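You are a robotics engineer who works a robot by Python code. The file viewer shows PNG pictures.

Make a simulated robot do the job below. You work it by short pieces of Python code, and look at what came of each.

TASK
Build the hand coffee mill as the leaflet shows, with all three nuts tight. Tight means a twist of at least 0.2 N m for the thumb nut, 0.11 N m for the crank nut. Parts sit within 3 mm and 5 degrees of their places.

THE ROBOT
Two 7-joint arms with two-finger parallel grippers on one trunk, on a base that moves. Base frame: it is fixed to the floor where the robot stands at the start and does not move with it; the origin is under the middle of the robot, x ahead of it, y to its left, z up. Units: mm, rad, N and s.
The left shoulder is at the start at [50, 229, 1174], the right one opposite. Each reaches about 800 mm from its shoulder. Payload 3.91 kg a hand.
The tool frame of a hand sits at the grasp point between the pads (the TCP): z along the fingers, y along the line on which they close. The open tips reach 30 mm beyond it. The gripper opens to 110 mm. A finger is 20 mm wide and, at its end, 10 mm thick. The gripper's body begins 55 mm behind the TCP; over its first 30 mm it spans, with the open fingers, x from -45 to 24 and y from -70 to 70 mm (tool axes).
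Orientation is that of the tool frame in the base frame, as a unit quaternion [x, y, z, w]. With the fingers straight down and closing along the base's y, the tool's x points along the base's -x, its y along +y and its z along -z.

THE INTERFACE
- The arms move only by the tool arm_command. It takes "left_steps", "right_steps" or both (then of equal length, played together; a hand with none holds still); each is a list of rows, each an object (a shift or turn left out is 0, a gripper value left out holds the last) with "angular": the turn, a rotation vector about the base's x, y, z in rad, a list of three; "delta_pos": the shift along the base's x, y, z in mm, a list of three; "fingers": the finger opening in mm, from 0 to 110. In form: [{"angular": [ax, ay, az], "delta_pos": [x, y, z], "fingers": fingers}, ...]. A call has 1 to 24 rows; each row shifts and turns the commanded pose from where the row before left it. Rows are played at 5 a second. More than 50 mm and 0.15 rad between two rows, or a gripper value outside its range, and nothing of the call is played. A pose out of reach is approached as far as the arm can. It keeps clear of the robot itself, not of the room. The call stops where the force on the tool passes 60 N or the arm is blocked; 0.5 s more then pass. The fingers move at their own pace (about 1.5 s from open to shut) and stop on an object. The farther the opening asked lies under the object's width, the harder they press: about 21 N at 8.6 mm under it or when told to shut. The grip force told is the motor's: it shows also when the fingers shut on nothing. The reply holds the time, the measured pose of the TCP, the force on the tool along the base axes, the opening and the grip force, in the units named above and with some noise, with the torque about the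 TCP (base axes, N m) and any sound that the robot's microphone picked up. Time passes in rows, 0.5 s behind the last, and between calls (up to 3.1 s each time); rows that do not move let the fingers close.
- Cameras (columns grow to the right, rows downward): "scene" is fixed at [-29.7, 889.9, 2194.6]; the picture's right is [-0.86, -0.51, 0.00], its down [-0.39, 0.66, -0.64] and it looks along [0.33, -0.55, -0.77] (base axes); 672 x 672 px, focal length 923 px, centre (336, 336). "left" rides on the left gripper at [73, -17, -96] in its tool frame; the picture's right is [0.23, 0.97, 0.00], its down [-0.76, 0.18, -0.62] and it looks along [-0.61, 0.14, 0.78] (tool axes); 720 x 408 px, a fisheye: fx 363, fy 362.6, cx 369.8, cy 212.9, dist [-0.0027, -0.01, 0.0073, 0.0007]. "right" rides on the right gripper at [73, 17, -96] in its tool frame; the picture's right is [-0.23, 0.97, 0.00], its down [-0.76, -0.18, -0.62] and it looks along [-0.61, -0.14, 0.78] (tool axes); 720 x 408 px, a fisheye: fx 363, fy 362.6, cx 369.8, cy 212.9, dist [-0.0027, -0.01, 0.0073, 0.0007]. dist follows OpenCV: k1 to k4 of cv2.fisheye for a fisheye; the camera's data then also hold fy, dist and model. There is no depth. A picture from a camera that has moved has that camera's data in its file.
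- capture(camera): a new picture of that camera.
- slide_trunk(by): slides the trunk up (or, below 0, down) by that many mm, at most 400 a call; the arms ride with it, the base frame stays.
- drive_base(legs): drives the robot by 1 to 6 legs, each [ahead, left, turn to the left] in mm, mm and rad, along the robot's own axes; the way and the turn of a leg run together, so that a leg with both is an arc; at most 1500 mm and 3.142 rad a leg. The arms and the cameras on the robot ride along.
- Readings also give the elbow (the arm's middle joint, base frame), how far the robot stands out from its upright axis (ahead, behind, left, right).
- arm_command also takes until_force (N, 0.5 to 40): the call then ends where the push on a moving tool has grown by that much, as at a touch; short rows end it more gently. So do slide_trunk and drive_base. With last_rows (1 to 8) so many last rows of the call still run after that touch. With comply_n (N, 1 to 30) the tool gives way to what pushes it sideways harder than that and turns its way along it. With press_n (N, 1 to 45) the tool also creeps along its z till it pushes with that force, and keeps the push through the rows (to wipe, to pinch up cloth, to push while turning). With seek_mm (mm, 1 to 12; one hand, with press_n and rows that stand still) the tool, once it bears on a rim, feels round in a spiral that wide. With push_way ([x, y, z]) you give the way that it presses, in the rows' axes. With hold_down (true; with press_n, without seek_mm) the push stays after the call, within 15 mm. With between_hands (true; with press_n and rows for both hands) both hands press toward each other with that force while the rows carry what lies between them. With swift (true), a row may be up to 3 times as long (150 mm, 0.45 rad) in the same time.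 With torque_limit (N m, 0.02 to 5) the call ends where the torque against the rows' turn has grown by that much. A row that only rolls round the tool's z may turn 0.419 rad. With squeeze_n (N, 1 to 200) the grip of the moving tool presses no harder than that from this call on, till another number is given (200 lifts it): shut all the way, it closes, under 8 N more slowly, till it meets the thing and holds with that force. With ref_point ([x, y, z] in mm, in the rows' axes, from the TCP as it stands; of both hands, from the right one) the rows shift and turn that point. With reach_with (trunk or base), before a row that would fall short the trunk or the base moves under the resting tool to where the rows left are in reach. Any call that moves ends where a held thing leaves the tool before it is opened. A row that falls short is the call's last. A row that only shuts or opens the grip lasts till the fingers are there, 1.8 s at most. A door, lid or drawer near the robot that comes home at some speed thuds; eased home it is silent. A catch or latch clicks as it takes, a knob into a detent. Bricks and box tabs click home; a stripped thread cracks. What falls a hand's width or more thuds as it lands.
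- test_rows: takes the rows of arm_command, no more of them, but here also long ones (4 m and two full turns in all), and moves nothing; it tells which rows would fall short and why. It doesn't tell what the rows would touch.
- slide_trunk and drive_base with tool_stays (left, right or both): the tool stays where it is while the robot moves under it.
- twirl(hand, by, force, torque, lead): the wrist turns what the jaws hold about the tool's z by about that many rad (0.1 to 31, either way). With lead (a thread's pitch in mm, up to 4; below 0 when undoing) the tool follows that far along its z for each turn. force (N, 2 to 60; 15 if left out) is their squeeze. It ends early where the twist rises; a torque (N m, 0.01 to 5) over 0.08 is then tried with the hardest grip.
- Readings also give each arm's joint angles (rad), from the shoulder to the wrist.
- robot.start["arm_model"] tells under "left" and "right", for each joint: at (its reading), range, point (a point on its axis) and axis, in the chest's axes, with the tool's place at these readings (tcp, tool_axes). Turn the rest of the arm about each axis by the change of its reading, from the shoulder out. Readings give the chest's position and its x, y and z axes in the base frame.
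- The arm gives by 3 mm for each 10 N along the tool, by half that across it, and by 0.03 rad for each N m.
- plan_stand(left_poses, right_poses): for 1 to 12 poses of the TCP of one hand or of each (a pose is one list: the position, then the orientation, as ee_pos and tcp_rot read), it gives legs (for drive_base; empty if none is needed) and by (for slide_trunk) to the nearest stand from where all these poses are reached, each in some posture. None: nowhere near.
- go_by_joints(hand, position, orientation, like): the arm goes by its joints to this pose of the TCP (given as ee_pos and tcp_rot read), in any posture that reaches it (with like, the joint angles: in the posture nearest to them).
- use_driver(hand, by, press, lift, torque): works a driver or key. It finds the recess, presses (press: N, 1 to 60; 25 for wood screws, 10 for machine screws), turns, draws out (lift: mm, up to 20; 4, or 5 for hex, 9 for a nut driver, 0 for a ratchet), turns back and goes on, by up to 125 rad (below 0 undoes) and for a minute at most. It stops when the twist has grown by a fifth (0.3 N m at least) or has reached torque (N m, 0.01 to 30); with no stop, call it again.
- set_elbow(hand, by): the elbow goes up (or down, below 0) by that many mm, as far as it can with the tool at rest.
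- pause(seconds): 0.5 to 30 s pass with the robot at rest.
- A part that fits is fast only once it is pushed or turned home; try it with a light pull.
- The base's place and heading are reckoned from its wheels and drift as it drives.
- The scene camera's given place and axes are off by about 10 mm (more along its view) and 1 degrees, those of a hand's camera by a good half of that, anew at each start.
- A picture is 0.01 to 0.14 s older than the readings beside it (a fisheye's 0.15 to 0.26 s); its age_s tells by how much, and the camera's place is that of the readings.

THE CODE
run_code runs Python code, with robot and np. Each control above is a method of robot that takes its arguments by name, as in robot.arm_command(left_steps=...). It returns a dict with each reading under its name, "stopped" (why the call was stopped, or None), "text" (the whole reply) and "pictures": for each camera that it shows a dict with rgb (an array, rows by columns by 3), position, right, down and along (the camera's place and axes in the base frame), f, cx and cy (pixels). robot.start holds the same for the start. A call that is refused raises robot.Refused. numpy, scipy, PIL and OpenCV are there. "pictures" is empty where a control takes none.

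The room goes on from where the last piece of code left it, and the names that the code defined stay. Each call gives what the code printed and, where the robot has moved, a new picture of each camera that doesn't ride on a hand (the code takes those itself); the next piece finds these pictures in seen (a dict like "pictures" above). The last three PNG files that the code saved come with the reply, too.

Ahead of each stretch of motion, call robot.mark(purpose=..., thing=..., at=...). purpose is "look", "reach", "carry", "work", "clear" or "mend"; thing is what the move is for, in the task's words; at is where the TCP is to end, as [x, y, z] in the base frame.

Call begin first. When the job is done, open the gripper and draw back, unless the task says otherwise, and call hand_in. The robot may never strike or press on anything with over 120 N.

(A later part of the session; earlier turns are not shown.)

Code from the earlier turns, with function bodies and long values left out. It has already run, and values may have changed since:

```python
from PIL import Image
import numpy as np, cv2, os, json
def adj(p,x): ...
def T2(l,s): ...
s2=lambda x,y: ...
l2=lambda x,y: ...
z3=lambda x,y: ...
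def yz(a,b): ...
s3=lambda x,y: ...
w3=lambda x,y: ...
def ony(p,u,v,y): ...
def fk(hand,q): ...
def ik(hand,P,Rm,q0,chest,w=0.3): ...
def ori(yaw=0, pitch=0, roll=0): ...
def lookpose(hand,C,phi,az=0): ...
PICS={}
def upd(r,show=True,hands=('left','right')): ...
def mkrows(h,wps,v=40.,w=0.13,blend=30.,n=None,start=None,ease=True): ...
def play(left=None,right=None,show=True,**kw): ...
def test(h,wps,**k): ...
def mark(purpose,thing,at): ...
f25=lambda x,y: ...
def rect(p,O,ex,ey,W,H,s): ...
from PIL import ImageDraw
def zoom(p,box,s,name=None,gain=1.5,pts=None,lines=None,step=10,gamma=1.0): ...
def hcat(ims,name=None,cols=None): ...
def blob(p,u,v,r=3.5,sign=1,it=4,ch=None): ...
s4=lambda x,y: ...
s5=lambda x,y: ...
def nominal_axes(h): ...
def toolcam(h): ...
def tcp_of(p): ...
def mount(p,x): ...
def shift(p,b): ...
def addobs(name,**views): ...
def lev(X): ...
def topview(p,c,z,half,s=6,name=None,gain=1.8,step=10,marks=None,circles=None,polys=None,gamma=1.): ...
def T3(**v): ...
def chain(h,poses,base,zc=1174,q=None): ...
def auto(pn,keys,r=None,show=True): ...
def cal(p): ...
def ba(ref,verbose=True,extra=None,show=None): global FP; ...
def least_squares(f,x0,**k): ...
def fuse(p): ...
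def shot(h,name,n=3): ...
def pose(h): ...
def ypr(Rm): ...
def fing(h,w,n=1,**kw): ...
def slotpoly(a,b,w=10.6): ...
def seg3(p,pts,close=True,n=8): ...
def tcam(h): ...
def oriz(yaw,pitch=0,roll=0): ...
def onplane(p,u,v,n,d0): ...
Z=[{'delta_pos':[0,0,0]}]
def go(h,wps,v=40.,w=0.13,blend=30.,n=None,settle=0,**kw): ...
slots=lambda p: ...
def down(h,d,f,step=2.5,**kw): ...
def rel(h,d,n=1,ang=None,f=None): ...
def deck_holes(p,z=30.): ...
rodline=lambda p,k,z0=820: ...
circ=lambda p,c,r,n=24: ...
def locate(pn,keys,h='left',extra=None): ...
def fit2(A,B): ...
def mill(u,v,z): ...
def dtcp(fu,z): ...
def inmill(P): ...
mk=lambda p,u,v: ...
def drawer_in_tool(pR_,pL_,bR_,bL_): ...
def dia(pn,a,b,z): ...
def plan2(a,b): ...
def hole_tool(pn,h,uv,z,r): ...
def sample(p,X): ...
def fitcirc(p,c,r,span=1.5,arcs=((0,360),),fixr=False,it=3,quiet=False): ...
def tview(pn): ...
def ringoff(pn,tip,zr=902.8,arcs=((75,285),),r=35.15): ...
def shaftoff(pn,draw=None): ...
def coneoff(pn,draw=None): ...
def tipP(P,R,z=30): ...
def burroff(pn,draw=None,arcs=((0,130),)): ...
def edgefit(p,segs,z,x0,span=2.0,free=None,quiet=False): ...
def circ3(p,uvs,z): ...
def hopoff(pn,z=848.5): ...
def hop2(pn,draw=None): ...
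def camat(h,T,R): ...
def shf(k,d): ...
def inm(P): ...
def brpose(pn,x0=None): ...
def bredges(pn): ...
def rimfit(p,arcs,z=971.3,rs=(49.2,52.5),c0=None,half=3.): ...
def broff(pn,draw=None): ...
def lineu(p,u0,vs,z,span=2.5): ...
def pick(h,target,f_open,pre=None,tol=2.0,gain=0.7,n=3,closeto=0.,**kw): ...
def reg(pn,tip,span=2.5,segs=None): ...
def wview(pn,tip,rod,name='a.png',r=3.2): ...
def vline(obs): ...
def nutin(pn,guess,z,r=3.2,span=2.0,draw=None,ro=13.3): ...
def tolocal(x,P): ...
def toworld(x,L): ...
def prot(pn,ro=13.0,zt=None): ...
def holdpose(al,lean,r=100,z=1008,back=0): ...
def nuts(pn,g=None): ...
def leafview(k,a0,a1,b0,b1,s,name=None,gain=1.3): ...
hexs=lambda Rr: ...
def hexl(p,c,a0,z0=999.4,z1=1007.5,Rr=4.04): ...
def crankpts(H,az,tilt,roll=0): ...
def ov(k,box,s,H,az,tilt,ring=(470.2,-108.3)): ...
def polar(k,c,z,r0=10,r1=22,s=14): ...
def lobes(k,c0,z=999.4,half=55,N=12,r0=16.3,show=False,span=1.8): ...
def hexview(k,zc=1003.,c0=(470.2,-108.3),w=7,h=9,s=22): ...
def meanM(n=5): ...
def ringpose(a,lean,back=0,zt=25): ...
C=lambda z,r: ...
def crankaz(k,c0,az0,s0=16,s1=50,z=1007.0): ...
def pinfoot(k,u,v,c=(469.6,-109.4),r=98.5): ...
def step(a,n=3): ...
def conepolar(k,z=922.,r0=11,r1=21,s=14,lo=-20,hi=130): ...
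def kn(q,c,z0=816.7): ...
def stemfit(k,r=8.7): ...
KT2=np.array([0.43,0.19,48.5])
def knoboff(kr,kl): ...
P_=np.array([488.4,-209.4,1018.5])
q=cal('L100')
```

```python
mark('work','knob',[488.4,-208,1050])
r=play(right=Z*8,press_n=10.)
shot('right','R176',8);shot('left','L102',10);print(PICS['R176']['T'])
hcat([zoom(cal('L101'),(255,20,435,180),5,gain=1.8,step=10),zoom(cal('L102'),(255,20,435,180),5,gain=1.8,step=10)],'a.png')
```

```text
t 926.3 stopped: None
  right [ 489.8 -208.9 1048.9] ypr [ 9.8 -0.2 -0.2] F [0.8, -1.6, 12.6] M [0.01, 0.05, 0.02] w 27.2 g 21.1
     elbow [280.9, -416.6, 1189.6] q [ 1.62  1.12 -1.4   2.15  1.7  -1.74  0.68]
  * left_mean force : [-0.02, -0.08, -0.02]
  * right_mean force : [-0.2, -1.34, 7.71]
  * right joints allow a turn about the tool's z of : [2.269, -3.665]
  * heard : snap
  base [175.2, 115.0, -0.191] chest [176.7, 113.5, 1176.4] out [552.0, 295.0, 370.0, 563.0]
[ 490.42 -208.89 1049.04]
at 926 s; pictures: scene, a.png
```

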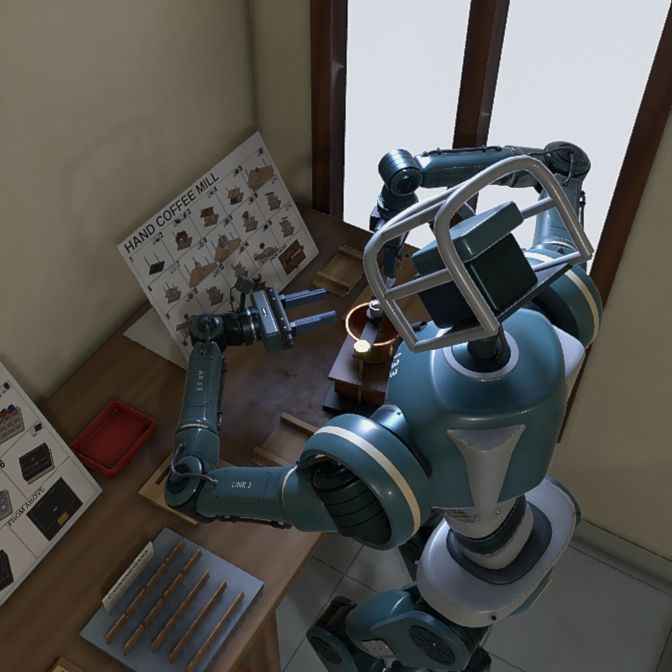

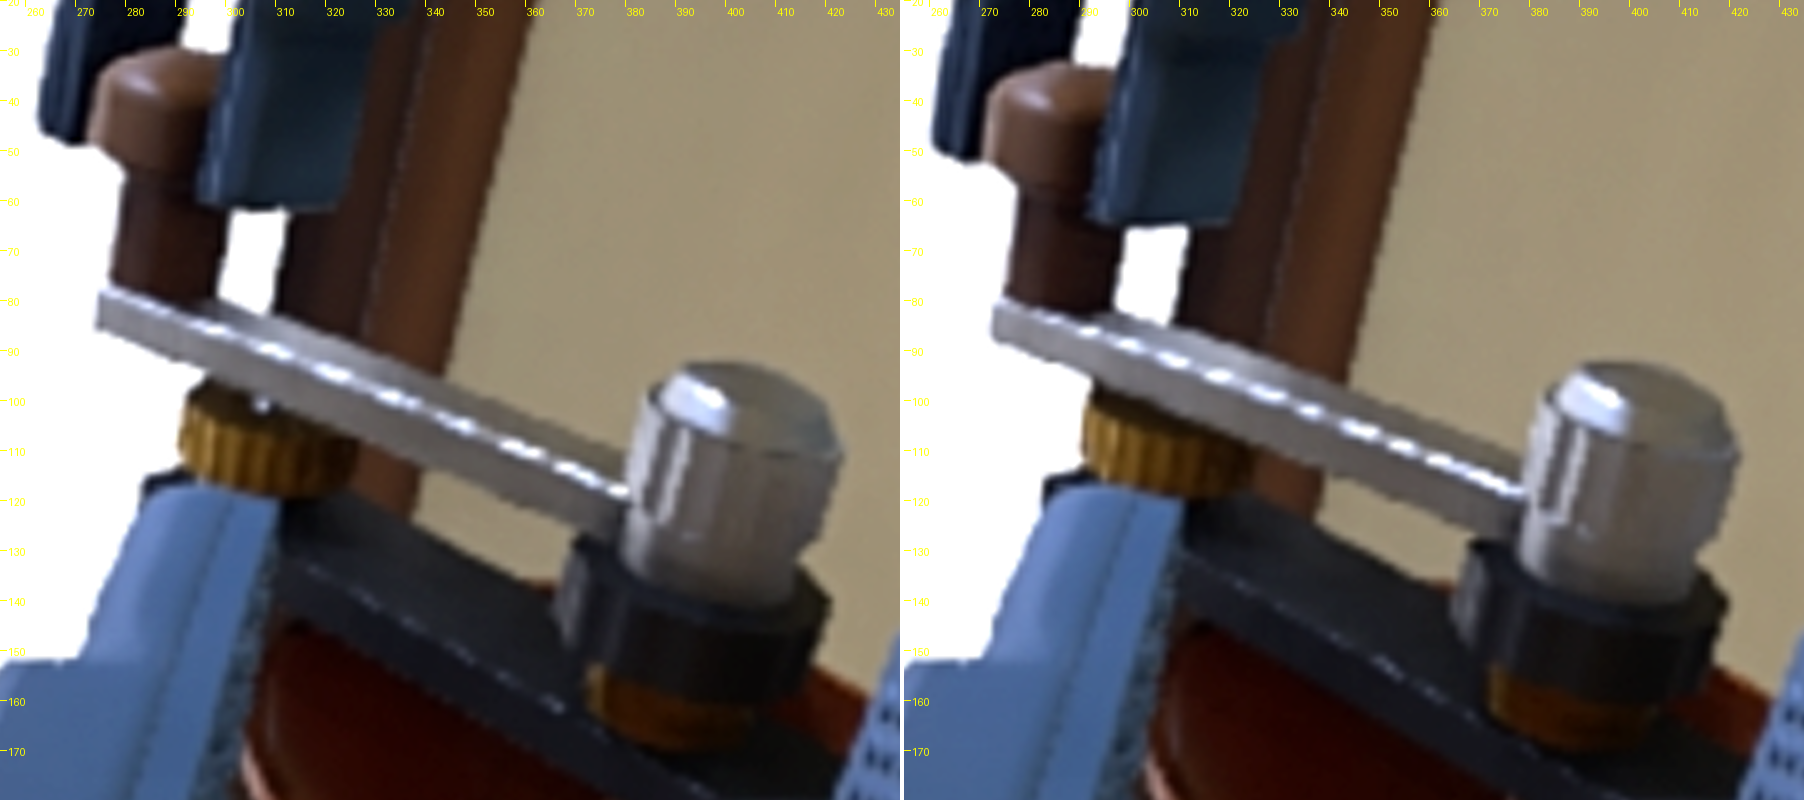

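```python
r=play(right=rel('right',[-0.8,0.6,11.5],6)+Z*3,until_force=16.)
shot('right','R177',6);shot('left','L103',10);print(PICS['R177']['T'])
hcat([zoom(cal('L102'),(255,20,435,180),5,gain=1.8,step=10),zoom(cal('L103'),(255,20,435,180),5,gain=1.8,step=10)],'a.png')
```

```text
t 928.3 stopped: None
  right [ 489.3 -206.7 1056.1] ypr [ 9.9  0.  -0.6] F [0.0, -0.9, -2.5] M [-0.2, -0.07, -0.01] w 27.2 g 20.9
     elbow [281.2, -412.8, 1189.6] q [ 1.63  1.11 -1.39  2.15  1.71 -1.76  0.69]
  * left_mean force : [0.22, 0.24, -0.1]
  * right_mean force : [0.03, -0.23, -2.58]
  * right joints allow a turn about the tool's z of : [2.269, -3.665]
  base [175.2, 115.0, -0.191] chest [177.3, 113.1, 1176.4] out [552.0, 295.0, 370.0, 562.0]
[ 489.39 -206.89 1055.93]
at 928 s; pictures: scene, a.png
```

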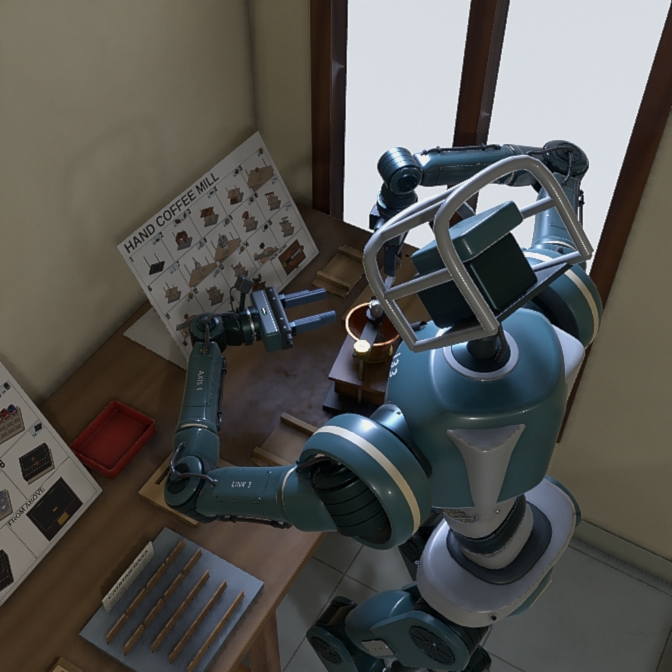

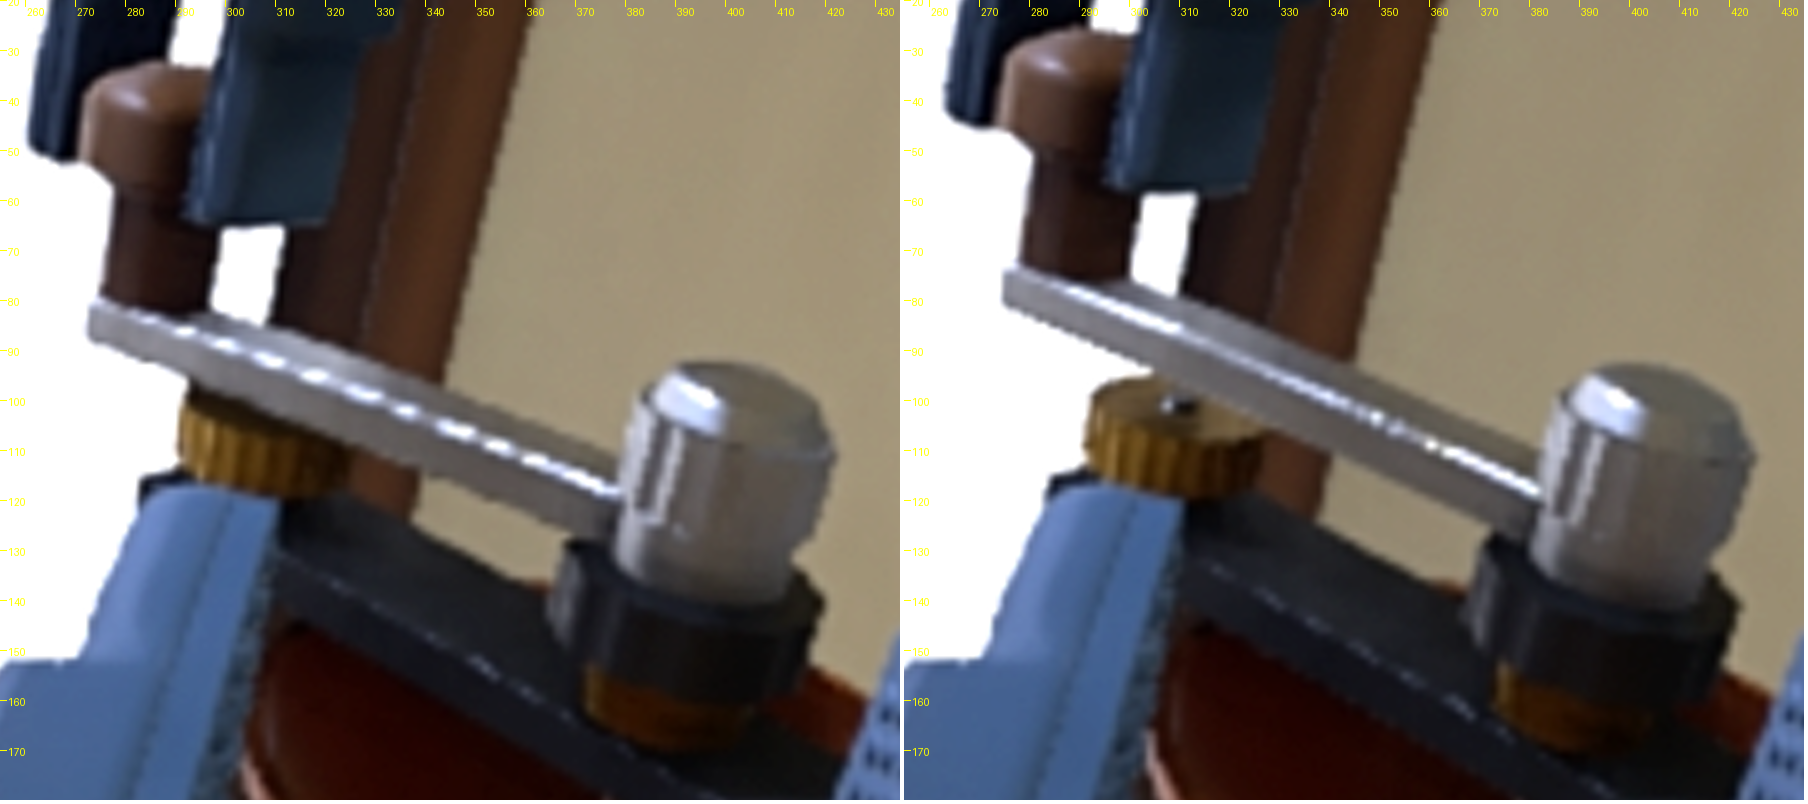

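```python
r=play(right=rel('right',[-0.2,-0.8,-4.2],3)+Z*2)
mark('clear','knob',[488,-208,1125])
r=play(right=[{'fingers':44.}],show=False)
shot('right','R178',8)
r=play(right=rel('right',[0,0,12],1)+rel('right',[0,0,56],2)+Z*3)
shot('right','R179',16);shot('left','L104',16);shot('scene','S16',8)
Image.fromarray(PICS['R179']['rgb']).resize((1440,816),Image.LANCZOS).save('a.png')
zoom(cal('L104'),(240,10,500,300),4,gain=2.2,gamma=.85,name='b.png')
```

```text
t 929.4 stopped: None
  right [ 488.5 -207.1 1052.6] ypr [ 9.8 -0.1 -0. ] F [1.0, -1.0, 0.8] M [0.1, 0.0, -0.03] w 27.2 g 20.8
     elbow [279.3, -414.2, 1189.3] q [ 1.62  1.12 -1.39  2.15  1.71 -1.75  0.68]
  * left_mean force : [0.23, -0.07, 0.01]
  * right_mean force : [0.33, 0.41, 1.04]
  * right joints allow a turn about the tool's z of : [2.269, -3.665]
  base [175.2, 115.0, -0.191] chest [177.2, 113.2, 1176.4] out [552.0, 295.0, 370.0, 564.0]
t 931.3 stopped: None
  right [ 487.  -206.1 1120.8] ypr [ 9.8 -0.1 -0. ] F [0.9, 0.1, 0.0] M [-0.02, -0.02, 0.01] w 44.4 g 0.1
     elbow [290.0, -408.5, 1211.8] q [ 1.74  1.07 -1.29  2.08  1.86 -1.9   0.7 ]
  * left_mean force : [0.05, -0.15, -0.06]
  * right_mean force : [0.12, 0.42, 0.44]
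  * right joints allow a turn about the tool's z of : [2.269, -3.665]
  base [175.2, 115.0, -0.191] chest [177.2, 113.3, 1176.4] out [552.0, 295.0, 370.0, 558.0]
at 931 s; pictures: scene, a.png, b.png
```

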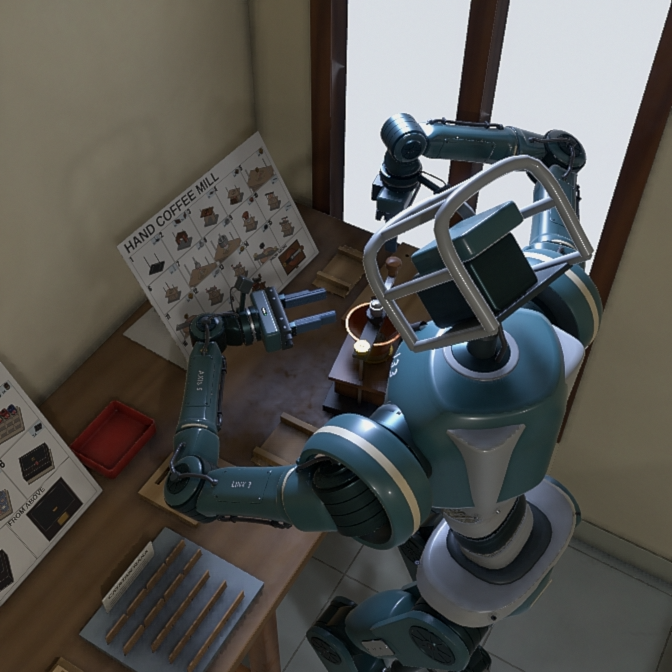

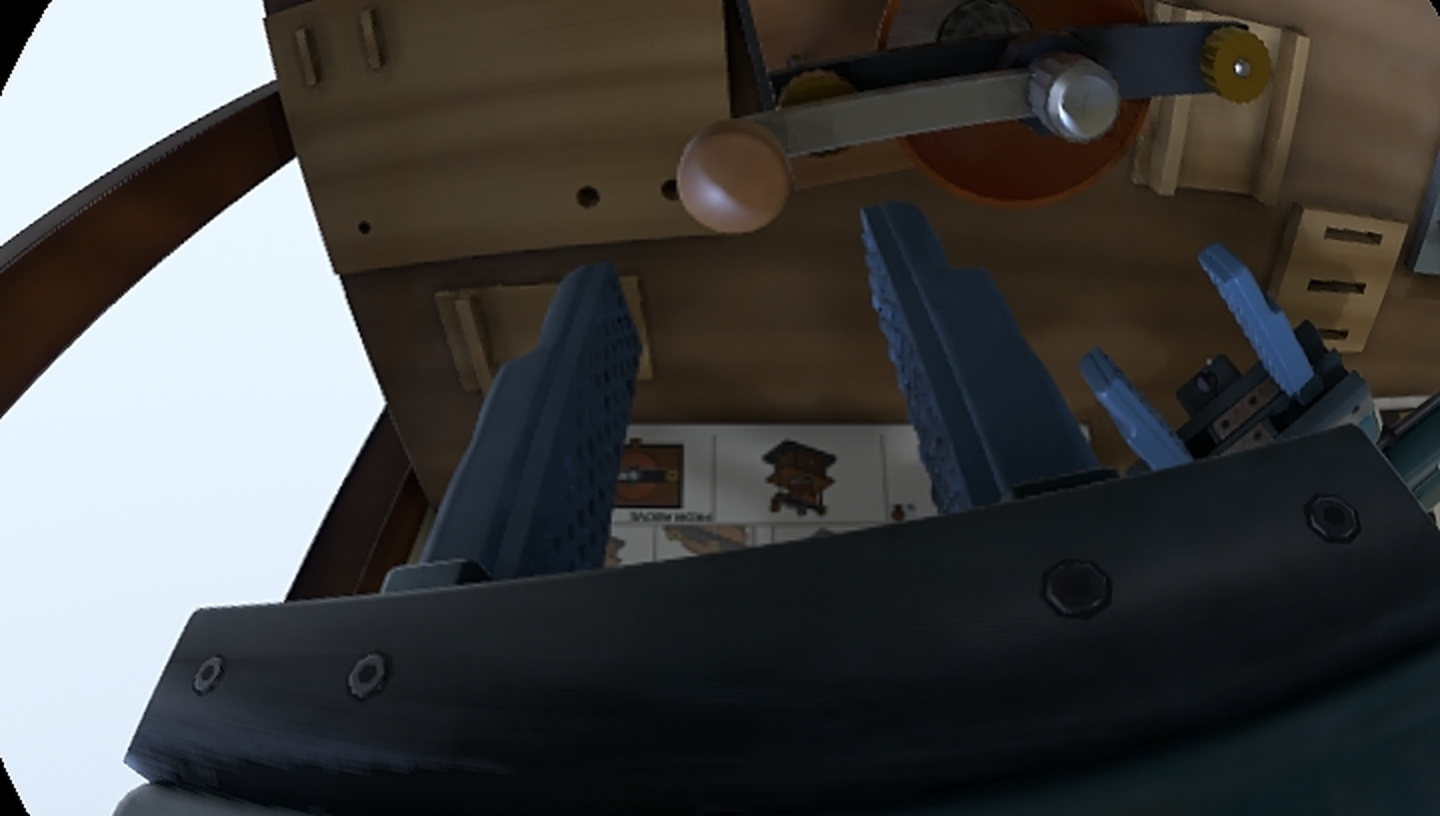

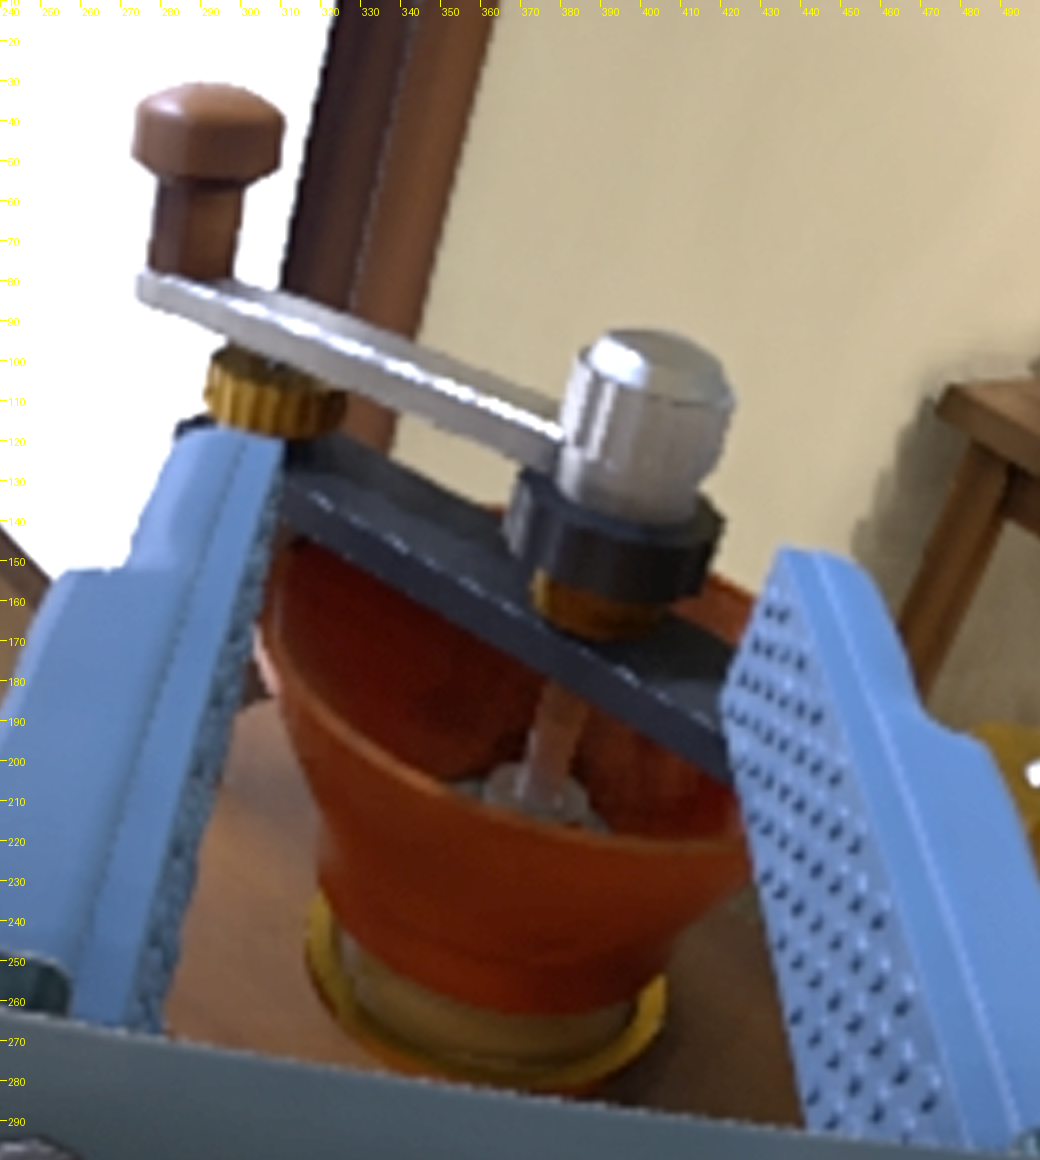

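```python
import linecache,re
ks=sorted([k for k in linecache.cache if re.fullmatch(r'code\d+',k)],key=lambda s:int(s[4:]))
print(len(ks),ks[:3],ks[-3:])
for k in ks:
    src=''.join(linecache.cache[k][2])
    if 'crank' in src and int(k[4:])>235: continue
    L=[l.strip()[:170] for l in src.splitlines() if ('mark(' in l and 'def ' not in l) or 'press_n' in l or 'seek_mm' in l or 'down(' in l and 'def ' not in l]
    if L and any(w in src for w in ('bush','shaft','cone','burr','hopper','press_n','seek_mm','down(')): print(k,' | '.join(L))
```

```text
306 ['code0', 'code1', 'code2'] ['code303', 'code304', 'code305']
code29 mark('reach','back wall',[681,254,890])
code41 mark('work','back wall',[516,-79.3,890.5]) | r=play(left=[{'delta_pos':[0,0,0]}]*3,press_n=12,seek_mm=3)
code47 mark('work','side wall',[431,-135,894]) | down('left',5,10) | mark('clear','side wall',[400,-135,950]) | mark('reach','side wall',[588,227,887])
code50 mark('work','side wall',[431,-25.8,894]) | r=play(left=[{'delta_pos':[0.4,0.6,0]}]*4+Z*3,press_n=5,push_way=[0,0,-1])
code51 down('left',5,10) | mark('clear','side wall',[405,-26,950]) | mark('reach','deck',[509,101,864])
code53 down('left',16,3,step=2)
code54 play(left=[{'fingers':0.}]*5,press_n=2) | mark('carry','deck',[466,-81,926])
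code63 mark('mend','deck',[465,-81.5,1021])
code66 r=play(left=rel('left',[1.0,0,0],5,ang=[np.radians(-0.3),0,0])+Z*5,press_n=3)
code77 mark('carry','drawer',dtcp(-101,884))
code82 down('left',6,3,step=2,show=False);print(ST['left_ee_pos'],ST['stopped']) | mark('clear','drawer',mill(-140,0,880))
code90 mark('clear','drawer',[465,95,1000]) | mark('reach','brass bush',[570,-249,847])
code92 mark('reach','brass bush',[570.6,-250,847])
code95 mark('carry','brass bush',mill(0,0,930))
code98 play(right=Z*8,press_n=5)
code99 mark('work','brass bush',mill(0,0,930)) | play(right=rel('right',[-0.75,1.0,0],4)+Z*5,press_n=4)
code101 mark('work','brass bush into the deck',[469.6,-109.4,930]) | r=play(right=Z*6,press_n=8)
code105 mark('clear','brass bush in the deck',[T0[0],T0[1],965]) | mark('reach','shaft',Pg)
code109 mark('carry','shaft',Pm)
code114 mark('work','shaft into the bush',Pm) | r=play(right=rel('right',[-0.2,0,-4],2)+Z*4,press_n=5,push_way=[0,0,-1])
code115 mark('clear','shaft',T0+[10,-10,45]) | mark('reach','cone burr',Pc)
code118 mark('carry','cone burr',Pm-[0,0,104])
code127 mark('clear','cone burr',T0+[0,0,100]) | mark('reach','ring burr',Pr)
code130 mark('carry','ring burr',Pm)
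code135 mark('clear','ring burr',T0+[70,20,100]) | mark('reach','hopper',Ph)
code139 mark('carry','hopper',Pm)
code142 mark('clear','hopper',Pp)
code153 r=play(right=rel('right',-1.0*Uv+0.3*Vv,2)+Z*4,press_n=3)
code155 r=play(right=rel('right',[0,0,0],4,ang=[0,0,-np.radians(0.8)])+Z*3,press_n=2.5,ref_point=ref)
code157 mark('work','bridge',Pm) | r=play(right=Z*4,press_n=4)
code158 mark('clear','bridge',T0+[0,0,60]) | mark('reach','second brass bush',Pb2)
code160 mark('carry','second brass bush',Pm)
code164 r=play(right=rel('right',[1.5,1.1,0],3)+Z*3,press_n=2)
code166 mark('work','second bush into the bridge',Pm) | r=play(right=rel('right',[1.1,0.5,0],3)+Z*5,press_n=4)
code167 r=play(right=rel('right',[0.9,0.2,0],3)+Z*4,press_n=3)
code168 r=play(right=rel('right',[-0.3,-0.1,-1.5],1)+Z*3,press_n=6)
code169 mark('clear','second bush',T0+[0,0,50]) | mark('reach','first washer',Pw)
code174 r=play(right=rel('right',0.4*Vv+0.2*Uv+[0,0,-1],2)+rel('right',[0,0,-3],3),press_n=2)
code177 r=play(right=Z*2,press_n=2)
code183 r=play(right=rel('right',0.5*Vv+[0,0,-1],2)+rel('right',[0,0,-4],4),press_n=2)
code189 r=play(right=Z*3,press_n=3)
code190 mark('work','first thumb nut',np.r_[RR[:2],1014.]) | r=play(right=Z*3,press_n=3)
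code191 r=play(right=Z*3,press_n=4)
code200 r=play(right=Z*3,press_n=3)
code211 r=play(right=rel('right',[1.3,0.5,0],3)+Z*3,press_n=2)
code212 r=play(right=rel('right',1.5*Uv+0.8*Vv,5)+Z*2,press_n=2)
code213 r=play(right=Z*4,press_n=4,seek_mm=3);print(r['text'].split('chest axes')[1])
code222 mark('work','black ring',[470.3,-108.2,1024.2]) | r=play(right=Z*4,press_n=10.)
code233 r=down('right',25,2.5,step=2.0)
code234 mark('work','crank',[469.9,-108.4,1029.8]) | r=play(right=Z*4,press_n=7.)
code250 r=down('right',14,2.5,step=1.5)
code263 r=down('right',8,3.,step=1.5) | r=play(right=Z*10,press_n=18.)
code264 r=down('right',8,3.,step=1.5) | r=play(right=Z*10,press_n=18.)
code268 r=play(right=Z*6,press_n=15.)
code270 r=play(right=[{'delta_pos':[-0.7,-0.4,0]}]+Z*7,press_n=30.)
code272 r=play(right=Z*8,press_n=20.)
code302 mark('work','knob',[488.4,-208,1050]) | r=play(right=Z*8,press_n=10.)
at 931 s; pictures: none, as the robot has not moved
```

```python
p=cal('R179');q=cal('L104')
cN,_=fitcirc(p,[470.6,-111,1024.5],8.9,span=2,quiet=True);cL,_=fitcirc(p,[456.3,-35,992.7],13.25,span=2.5,quiet=True)
x=edgefit(p,[((20,6.2),(78,6.2)),((70,-6.2),(20,-6.2))],1005.,[470.5,-110,np.radians(-79.5)],span=2.)
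print('cap nut',cN,'left nut',cL)
print('knob top',T3(R179=(367.3,90),L104=(292.5,35.5)))
print('ring phase R168',lobes('R168',[469.8,-109],half=30))
hcat([zoom(PICS[k],(360,85,430,175),6.5,gain=2.5) for k in ('L96','L100','L104')],'a.png')
ims=[]
for k in ('R108','R131','R172','R178','R179'):
    im=topview(PICS[k],(464,-108.7),925,(16,24),s=8,gain=3,step=10);ImageDraw.Draw(im).text((30,20),k,fill='lime');ims.append(im)
hcat(ims,'b.png',cols=5)
```

```text
fit [378.29 386.12] yaw -79.44 res [0.01, -0.76]
cap nut [ 469.93 -110.95 1024.5 ] left nut [455.99 -34.93 992.7 ]
knob top (array([ 489.1, -209.3, 1035.1]), [0.8, 0.8])
ring phase R168 (20.7, 0.33, 0.35, array([ 470. , -110.2]))
at 931 s; pictures: a.png, b.png
```

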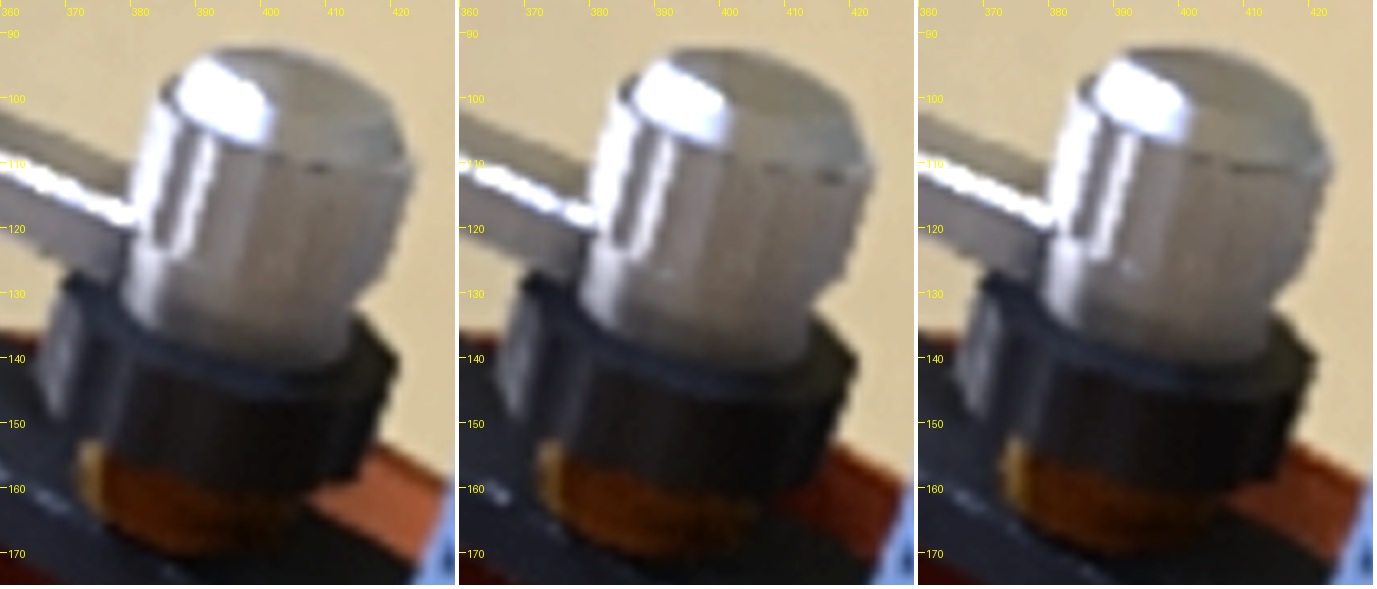

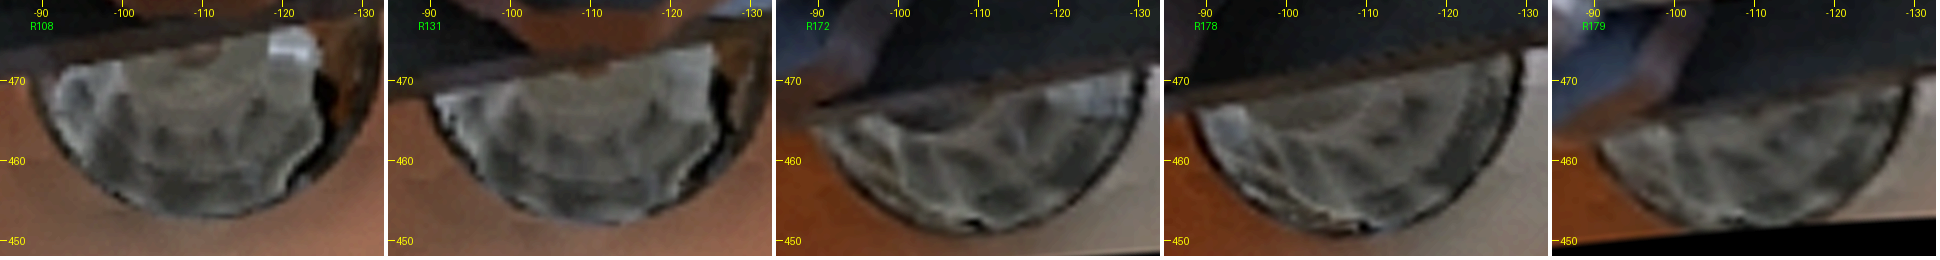

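```python
from PIL import Image
for cam in ["scene","left","right"]:
    r = robot.capture(camera=cam)
    p = r["pictures"][cam]
    im = Image.fromarray(p["rgb"].astype(np.uint8))
    if cam=="scene":
        im = im.resize((1344,1344), Image.LANCZOS)
    else:
        im = im.resize((1440,816), Image.LANCZOS)
    im.save(f"final_{cam}.png")
print(r["text"])
```

```text
taken
at 931 s; pictures: final_scene.png, final_left.png, final_right.png
```

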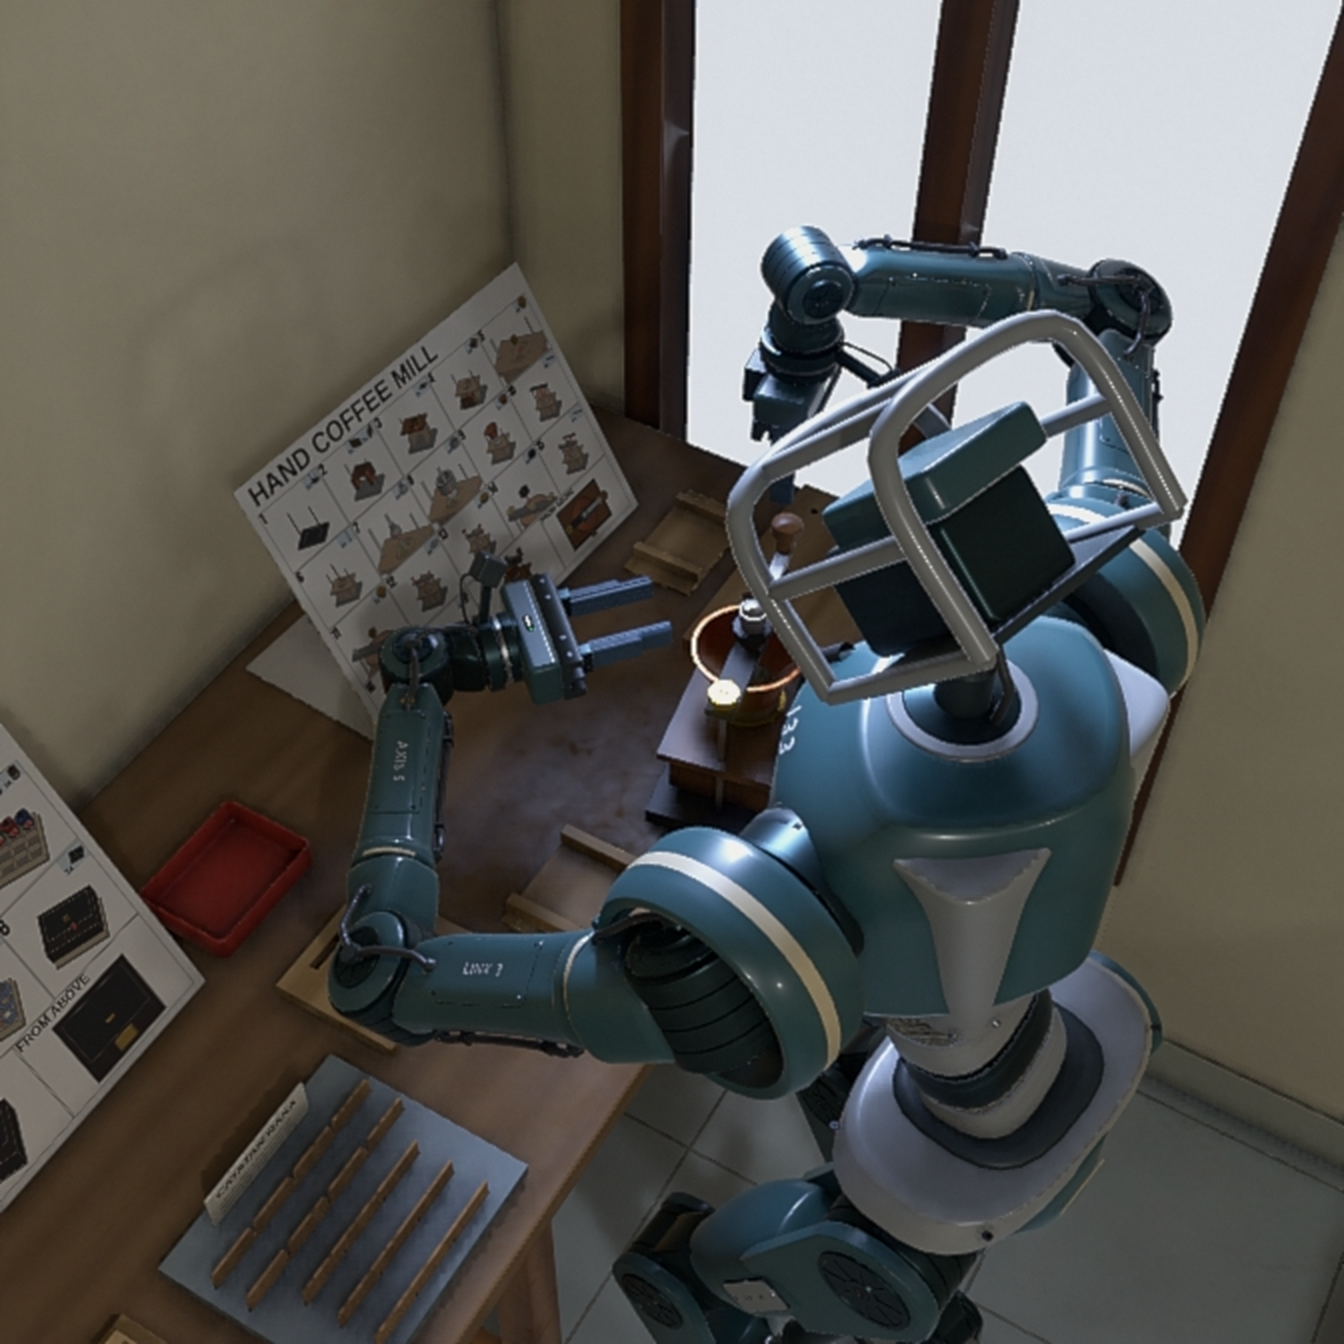

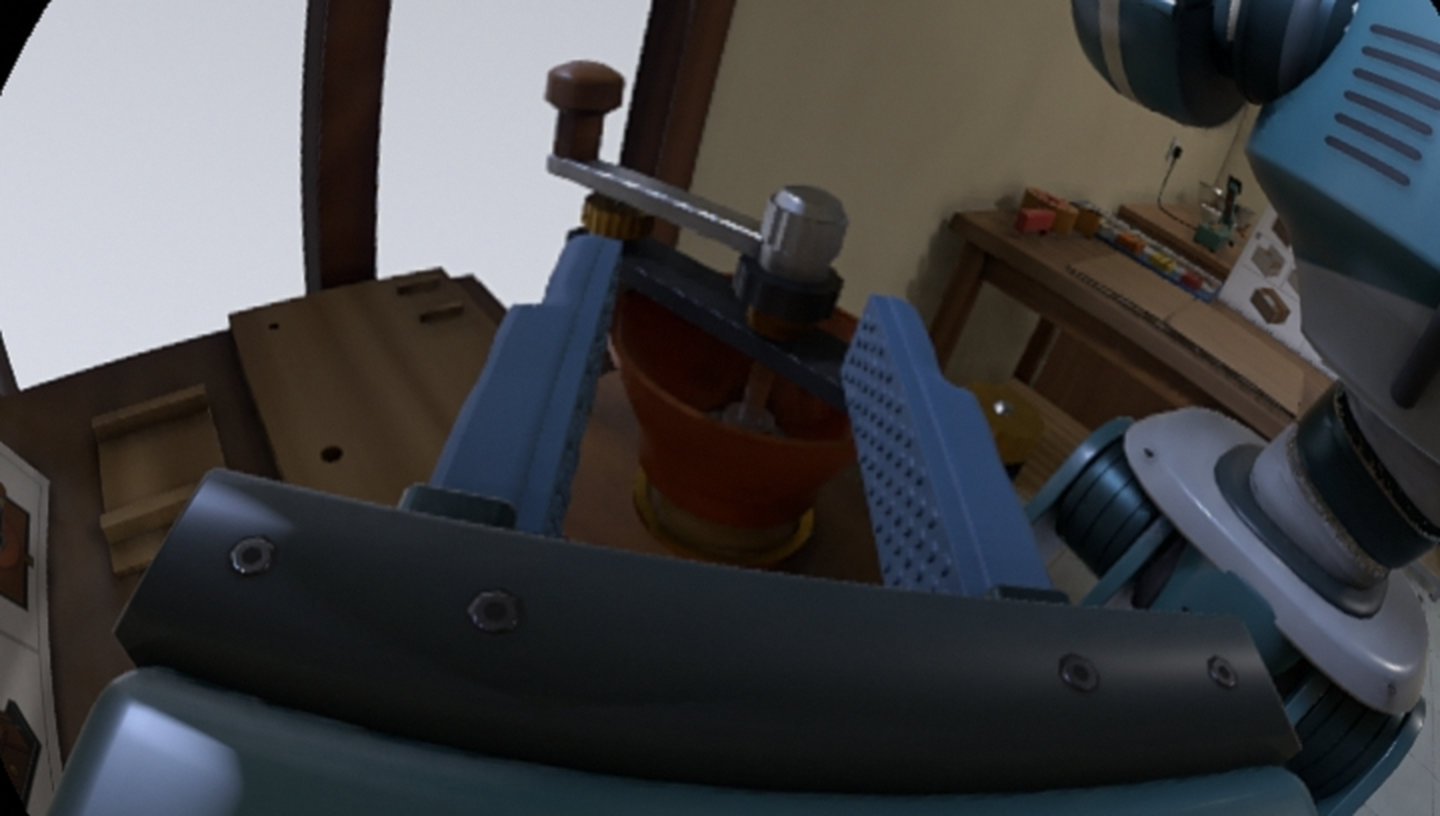

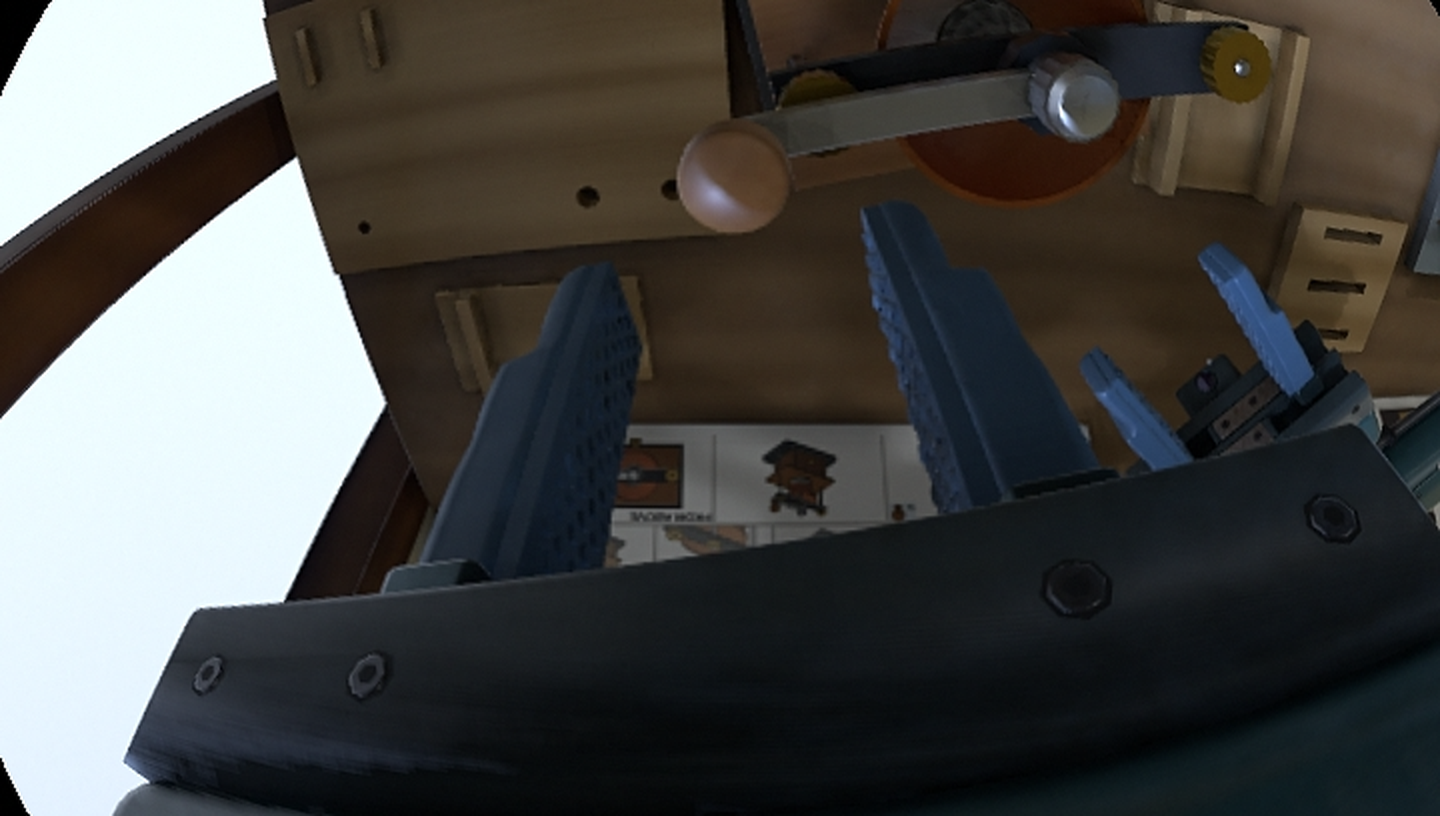

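```python
print(pose("left")); print(pose("right"))
L=[{"delta_pos":[d*2,d*10,d*14]} for d in (0.5,1,1.25,1.25,1,0.5)]
Rr=[{"delta_pos":[-d*2,-d*3,d*9]} for d in (0.5,1,1.25,1.25,1,0.5)]
print(robot.test_rows(left_steps=L,right_steps=Rr)["text"])
```

```text
(array([ 559.48,  -47.91, 1019.85]), Rotation.from_matrix(array([[ 0.03, -0.74, -0.67],
                            [ 0.02,  0.67, -0.74],
                            [ 1.  ,  0.01,  0.04]])))
(array([ 487.61, -206.79, 1120.73]), Rotation.from_matrix(array([[-0.99, -0.17,  0.  ],
                            [-0.17,  0.99,  0.  ],
                            [-0.  ,  0.  , -1.  ]])))
every row is in reach
at 931 s; pictures: scene
```

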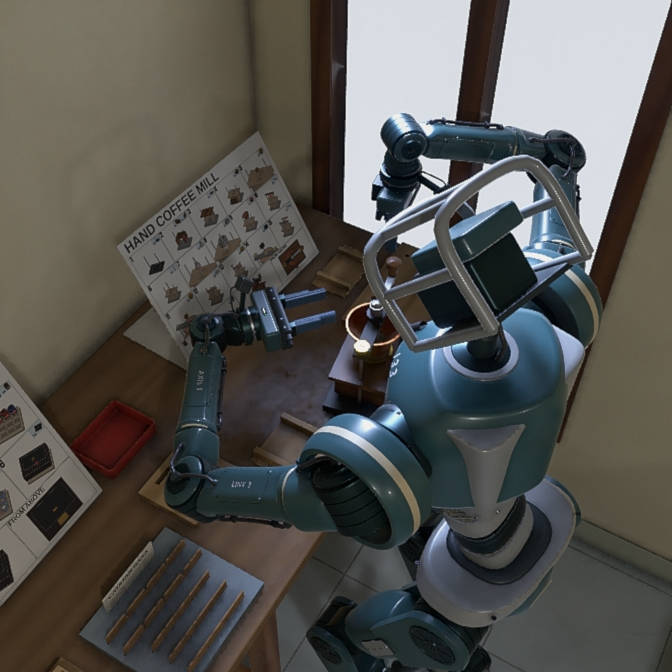

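```python
pl,_=pose("left"); pr,_=pose("right")
w=np.array([0.5,1,1.25,1.25,1,0.5]); w=w/w.sum()
dl=np.array([0,60.,75.]); dr=np.array([0,0,45.])
mark("clear","hand coffee mill",pl+dl)
r=play(left=[{"delta_pos":[float(x) for x in dl*k]} for k in w], right=[{"delta_pos":[float(x) for x in dr*k]} for k in w])
print(r["stopped"])
for cam in ["left","right"]:
    p = robot.capture(camera=cam)["pictures"][cam]
    Image.fromarray(p["rgb"].astype(np.uint8)).resize((1440,816), Image.LANCZOS).save(f"final2_{cam}.png")
```

```text
t 933.0 stopped: None
  left [ 558.9   14.1 1095.5] ypr [-139.8   88.   172.3] F [0.3, 0.1, 0.0] M [0.0, 0.03, 0.0] w 47.7 g 0.1
     elbow [532.6, 405.2, 1028.5] q [ 0.98  0.47 -1.    1.57 -0.58  1.23 -1.32]
  right [ 487.6 -207.5 1165. ] ypr [ 9.8 -0.1 -0. ] F [1.4, 0.7, 0.8] M [0.02, 0.0, -0.07] w 44.4 g 0.0
     elbow [290.9, -406.5, 1244.7] q [ 1.95  1.04 -1.41  2.    1.97 -1.92  0.68]
  * left joints allow a turn about the tool's z of : [1.92, -5.236]
  * right joints allow a turn about the tool's z of : [2.443, -3.665]
  base [175.2, 115.0, -0.191] chest [176.4, 112.8, 1177.2] out [544.0, 295.0, 428.0, 552.0]
None
at 933 s; pictures: scene, final2_left.png, final2_right.png
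```

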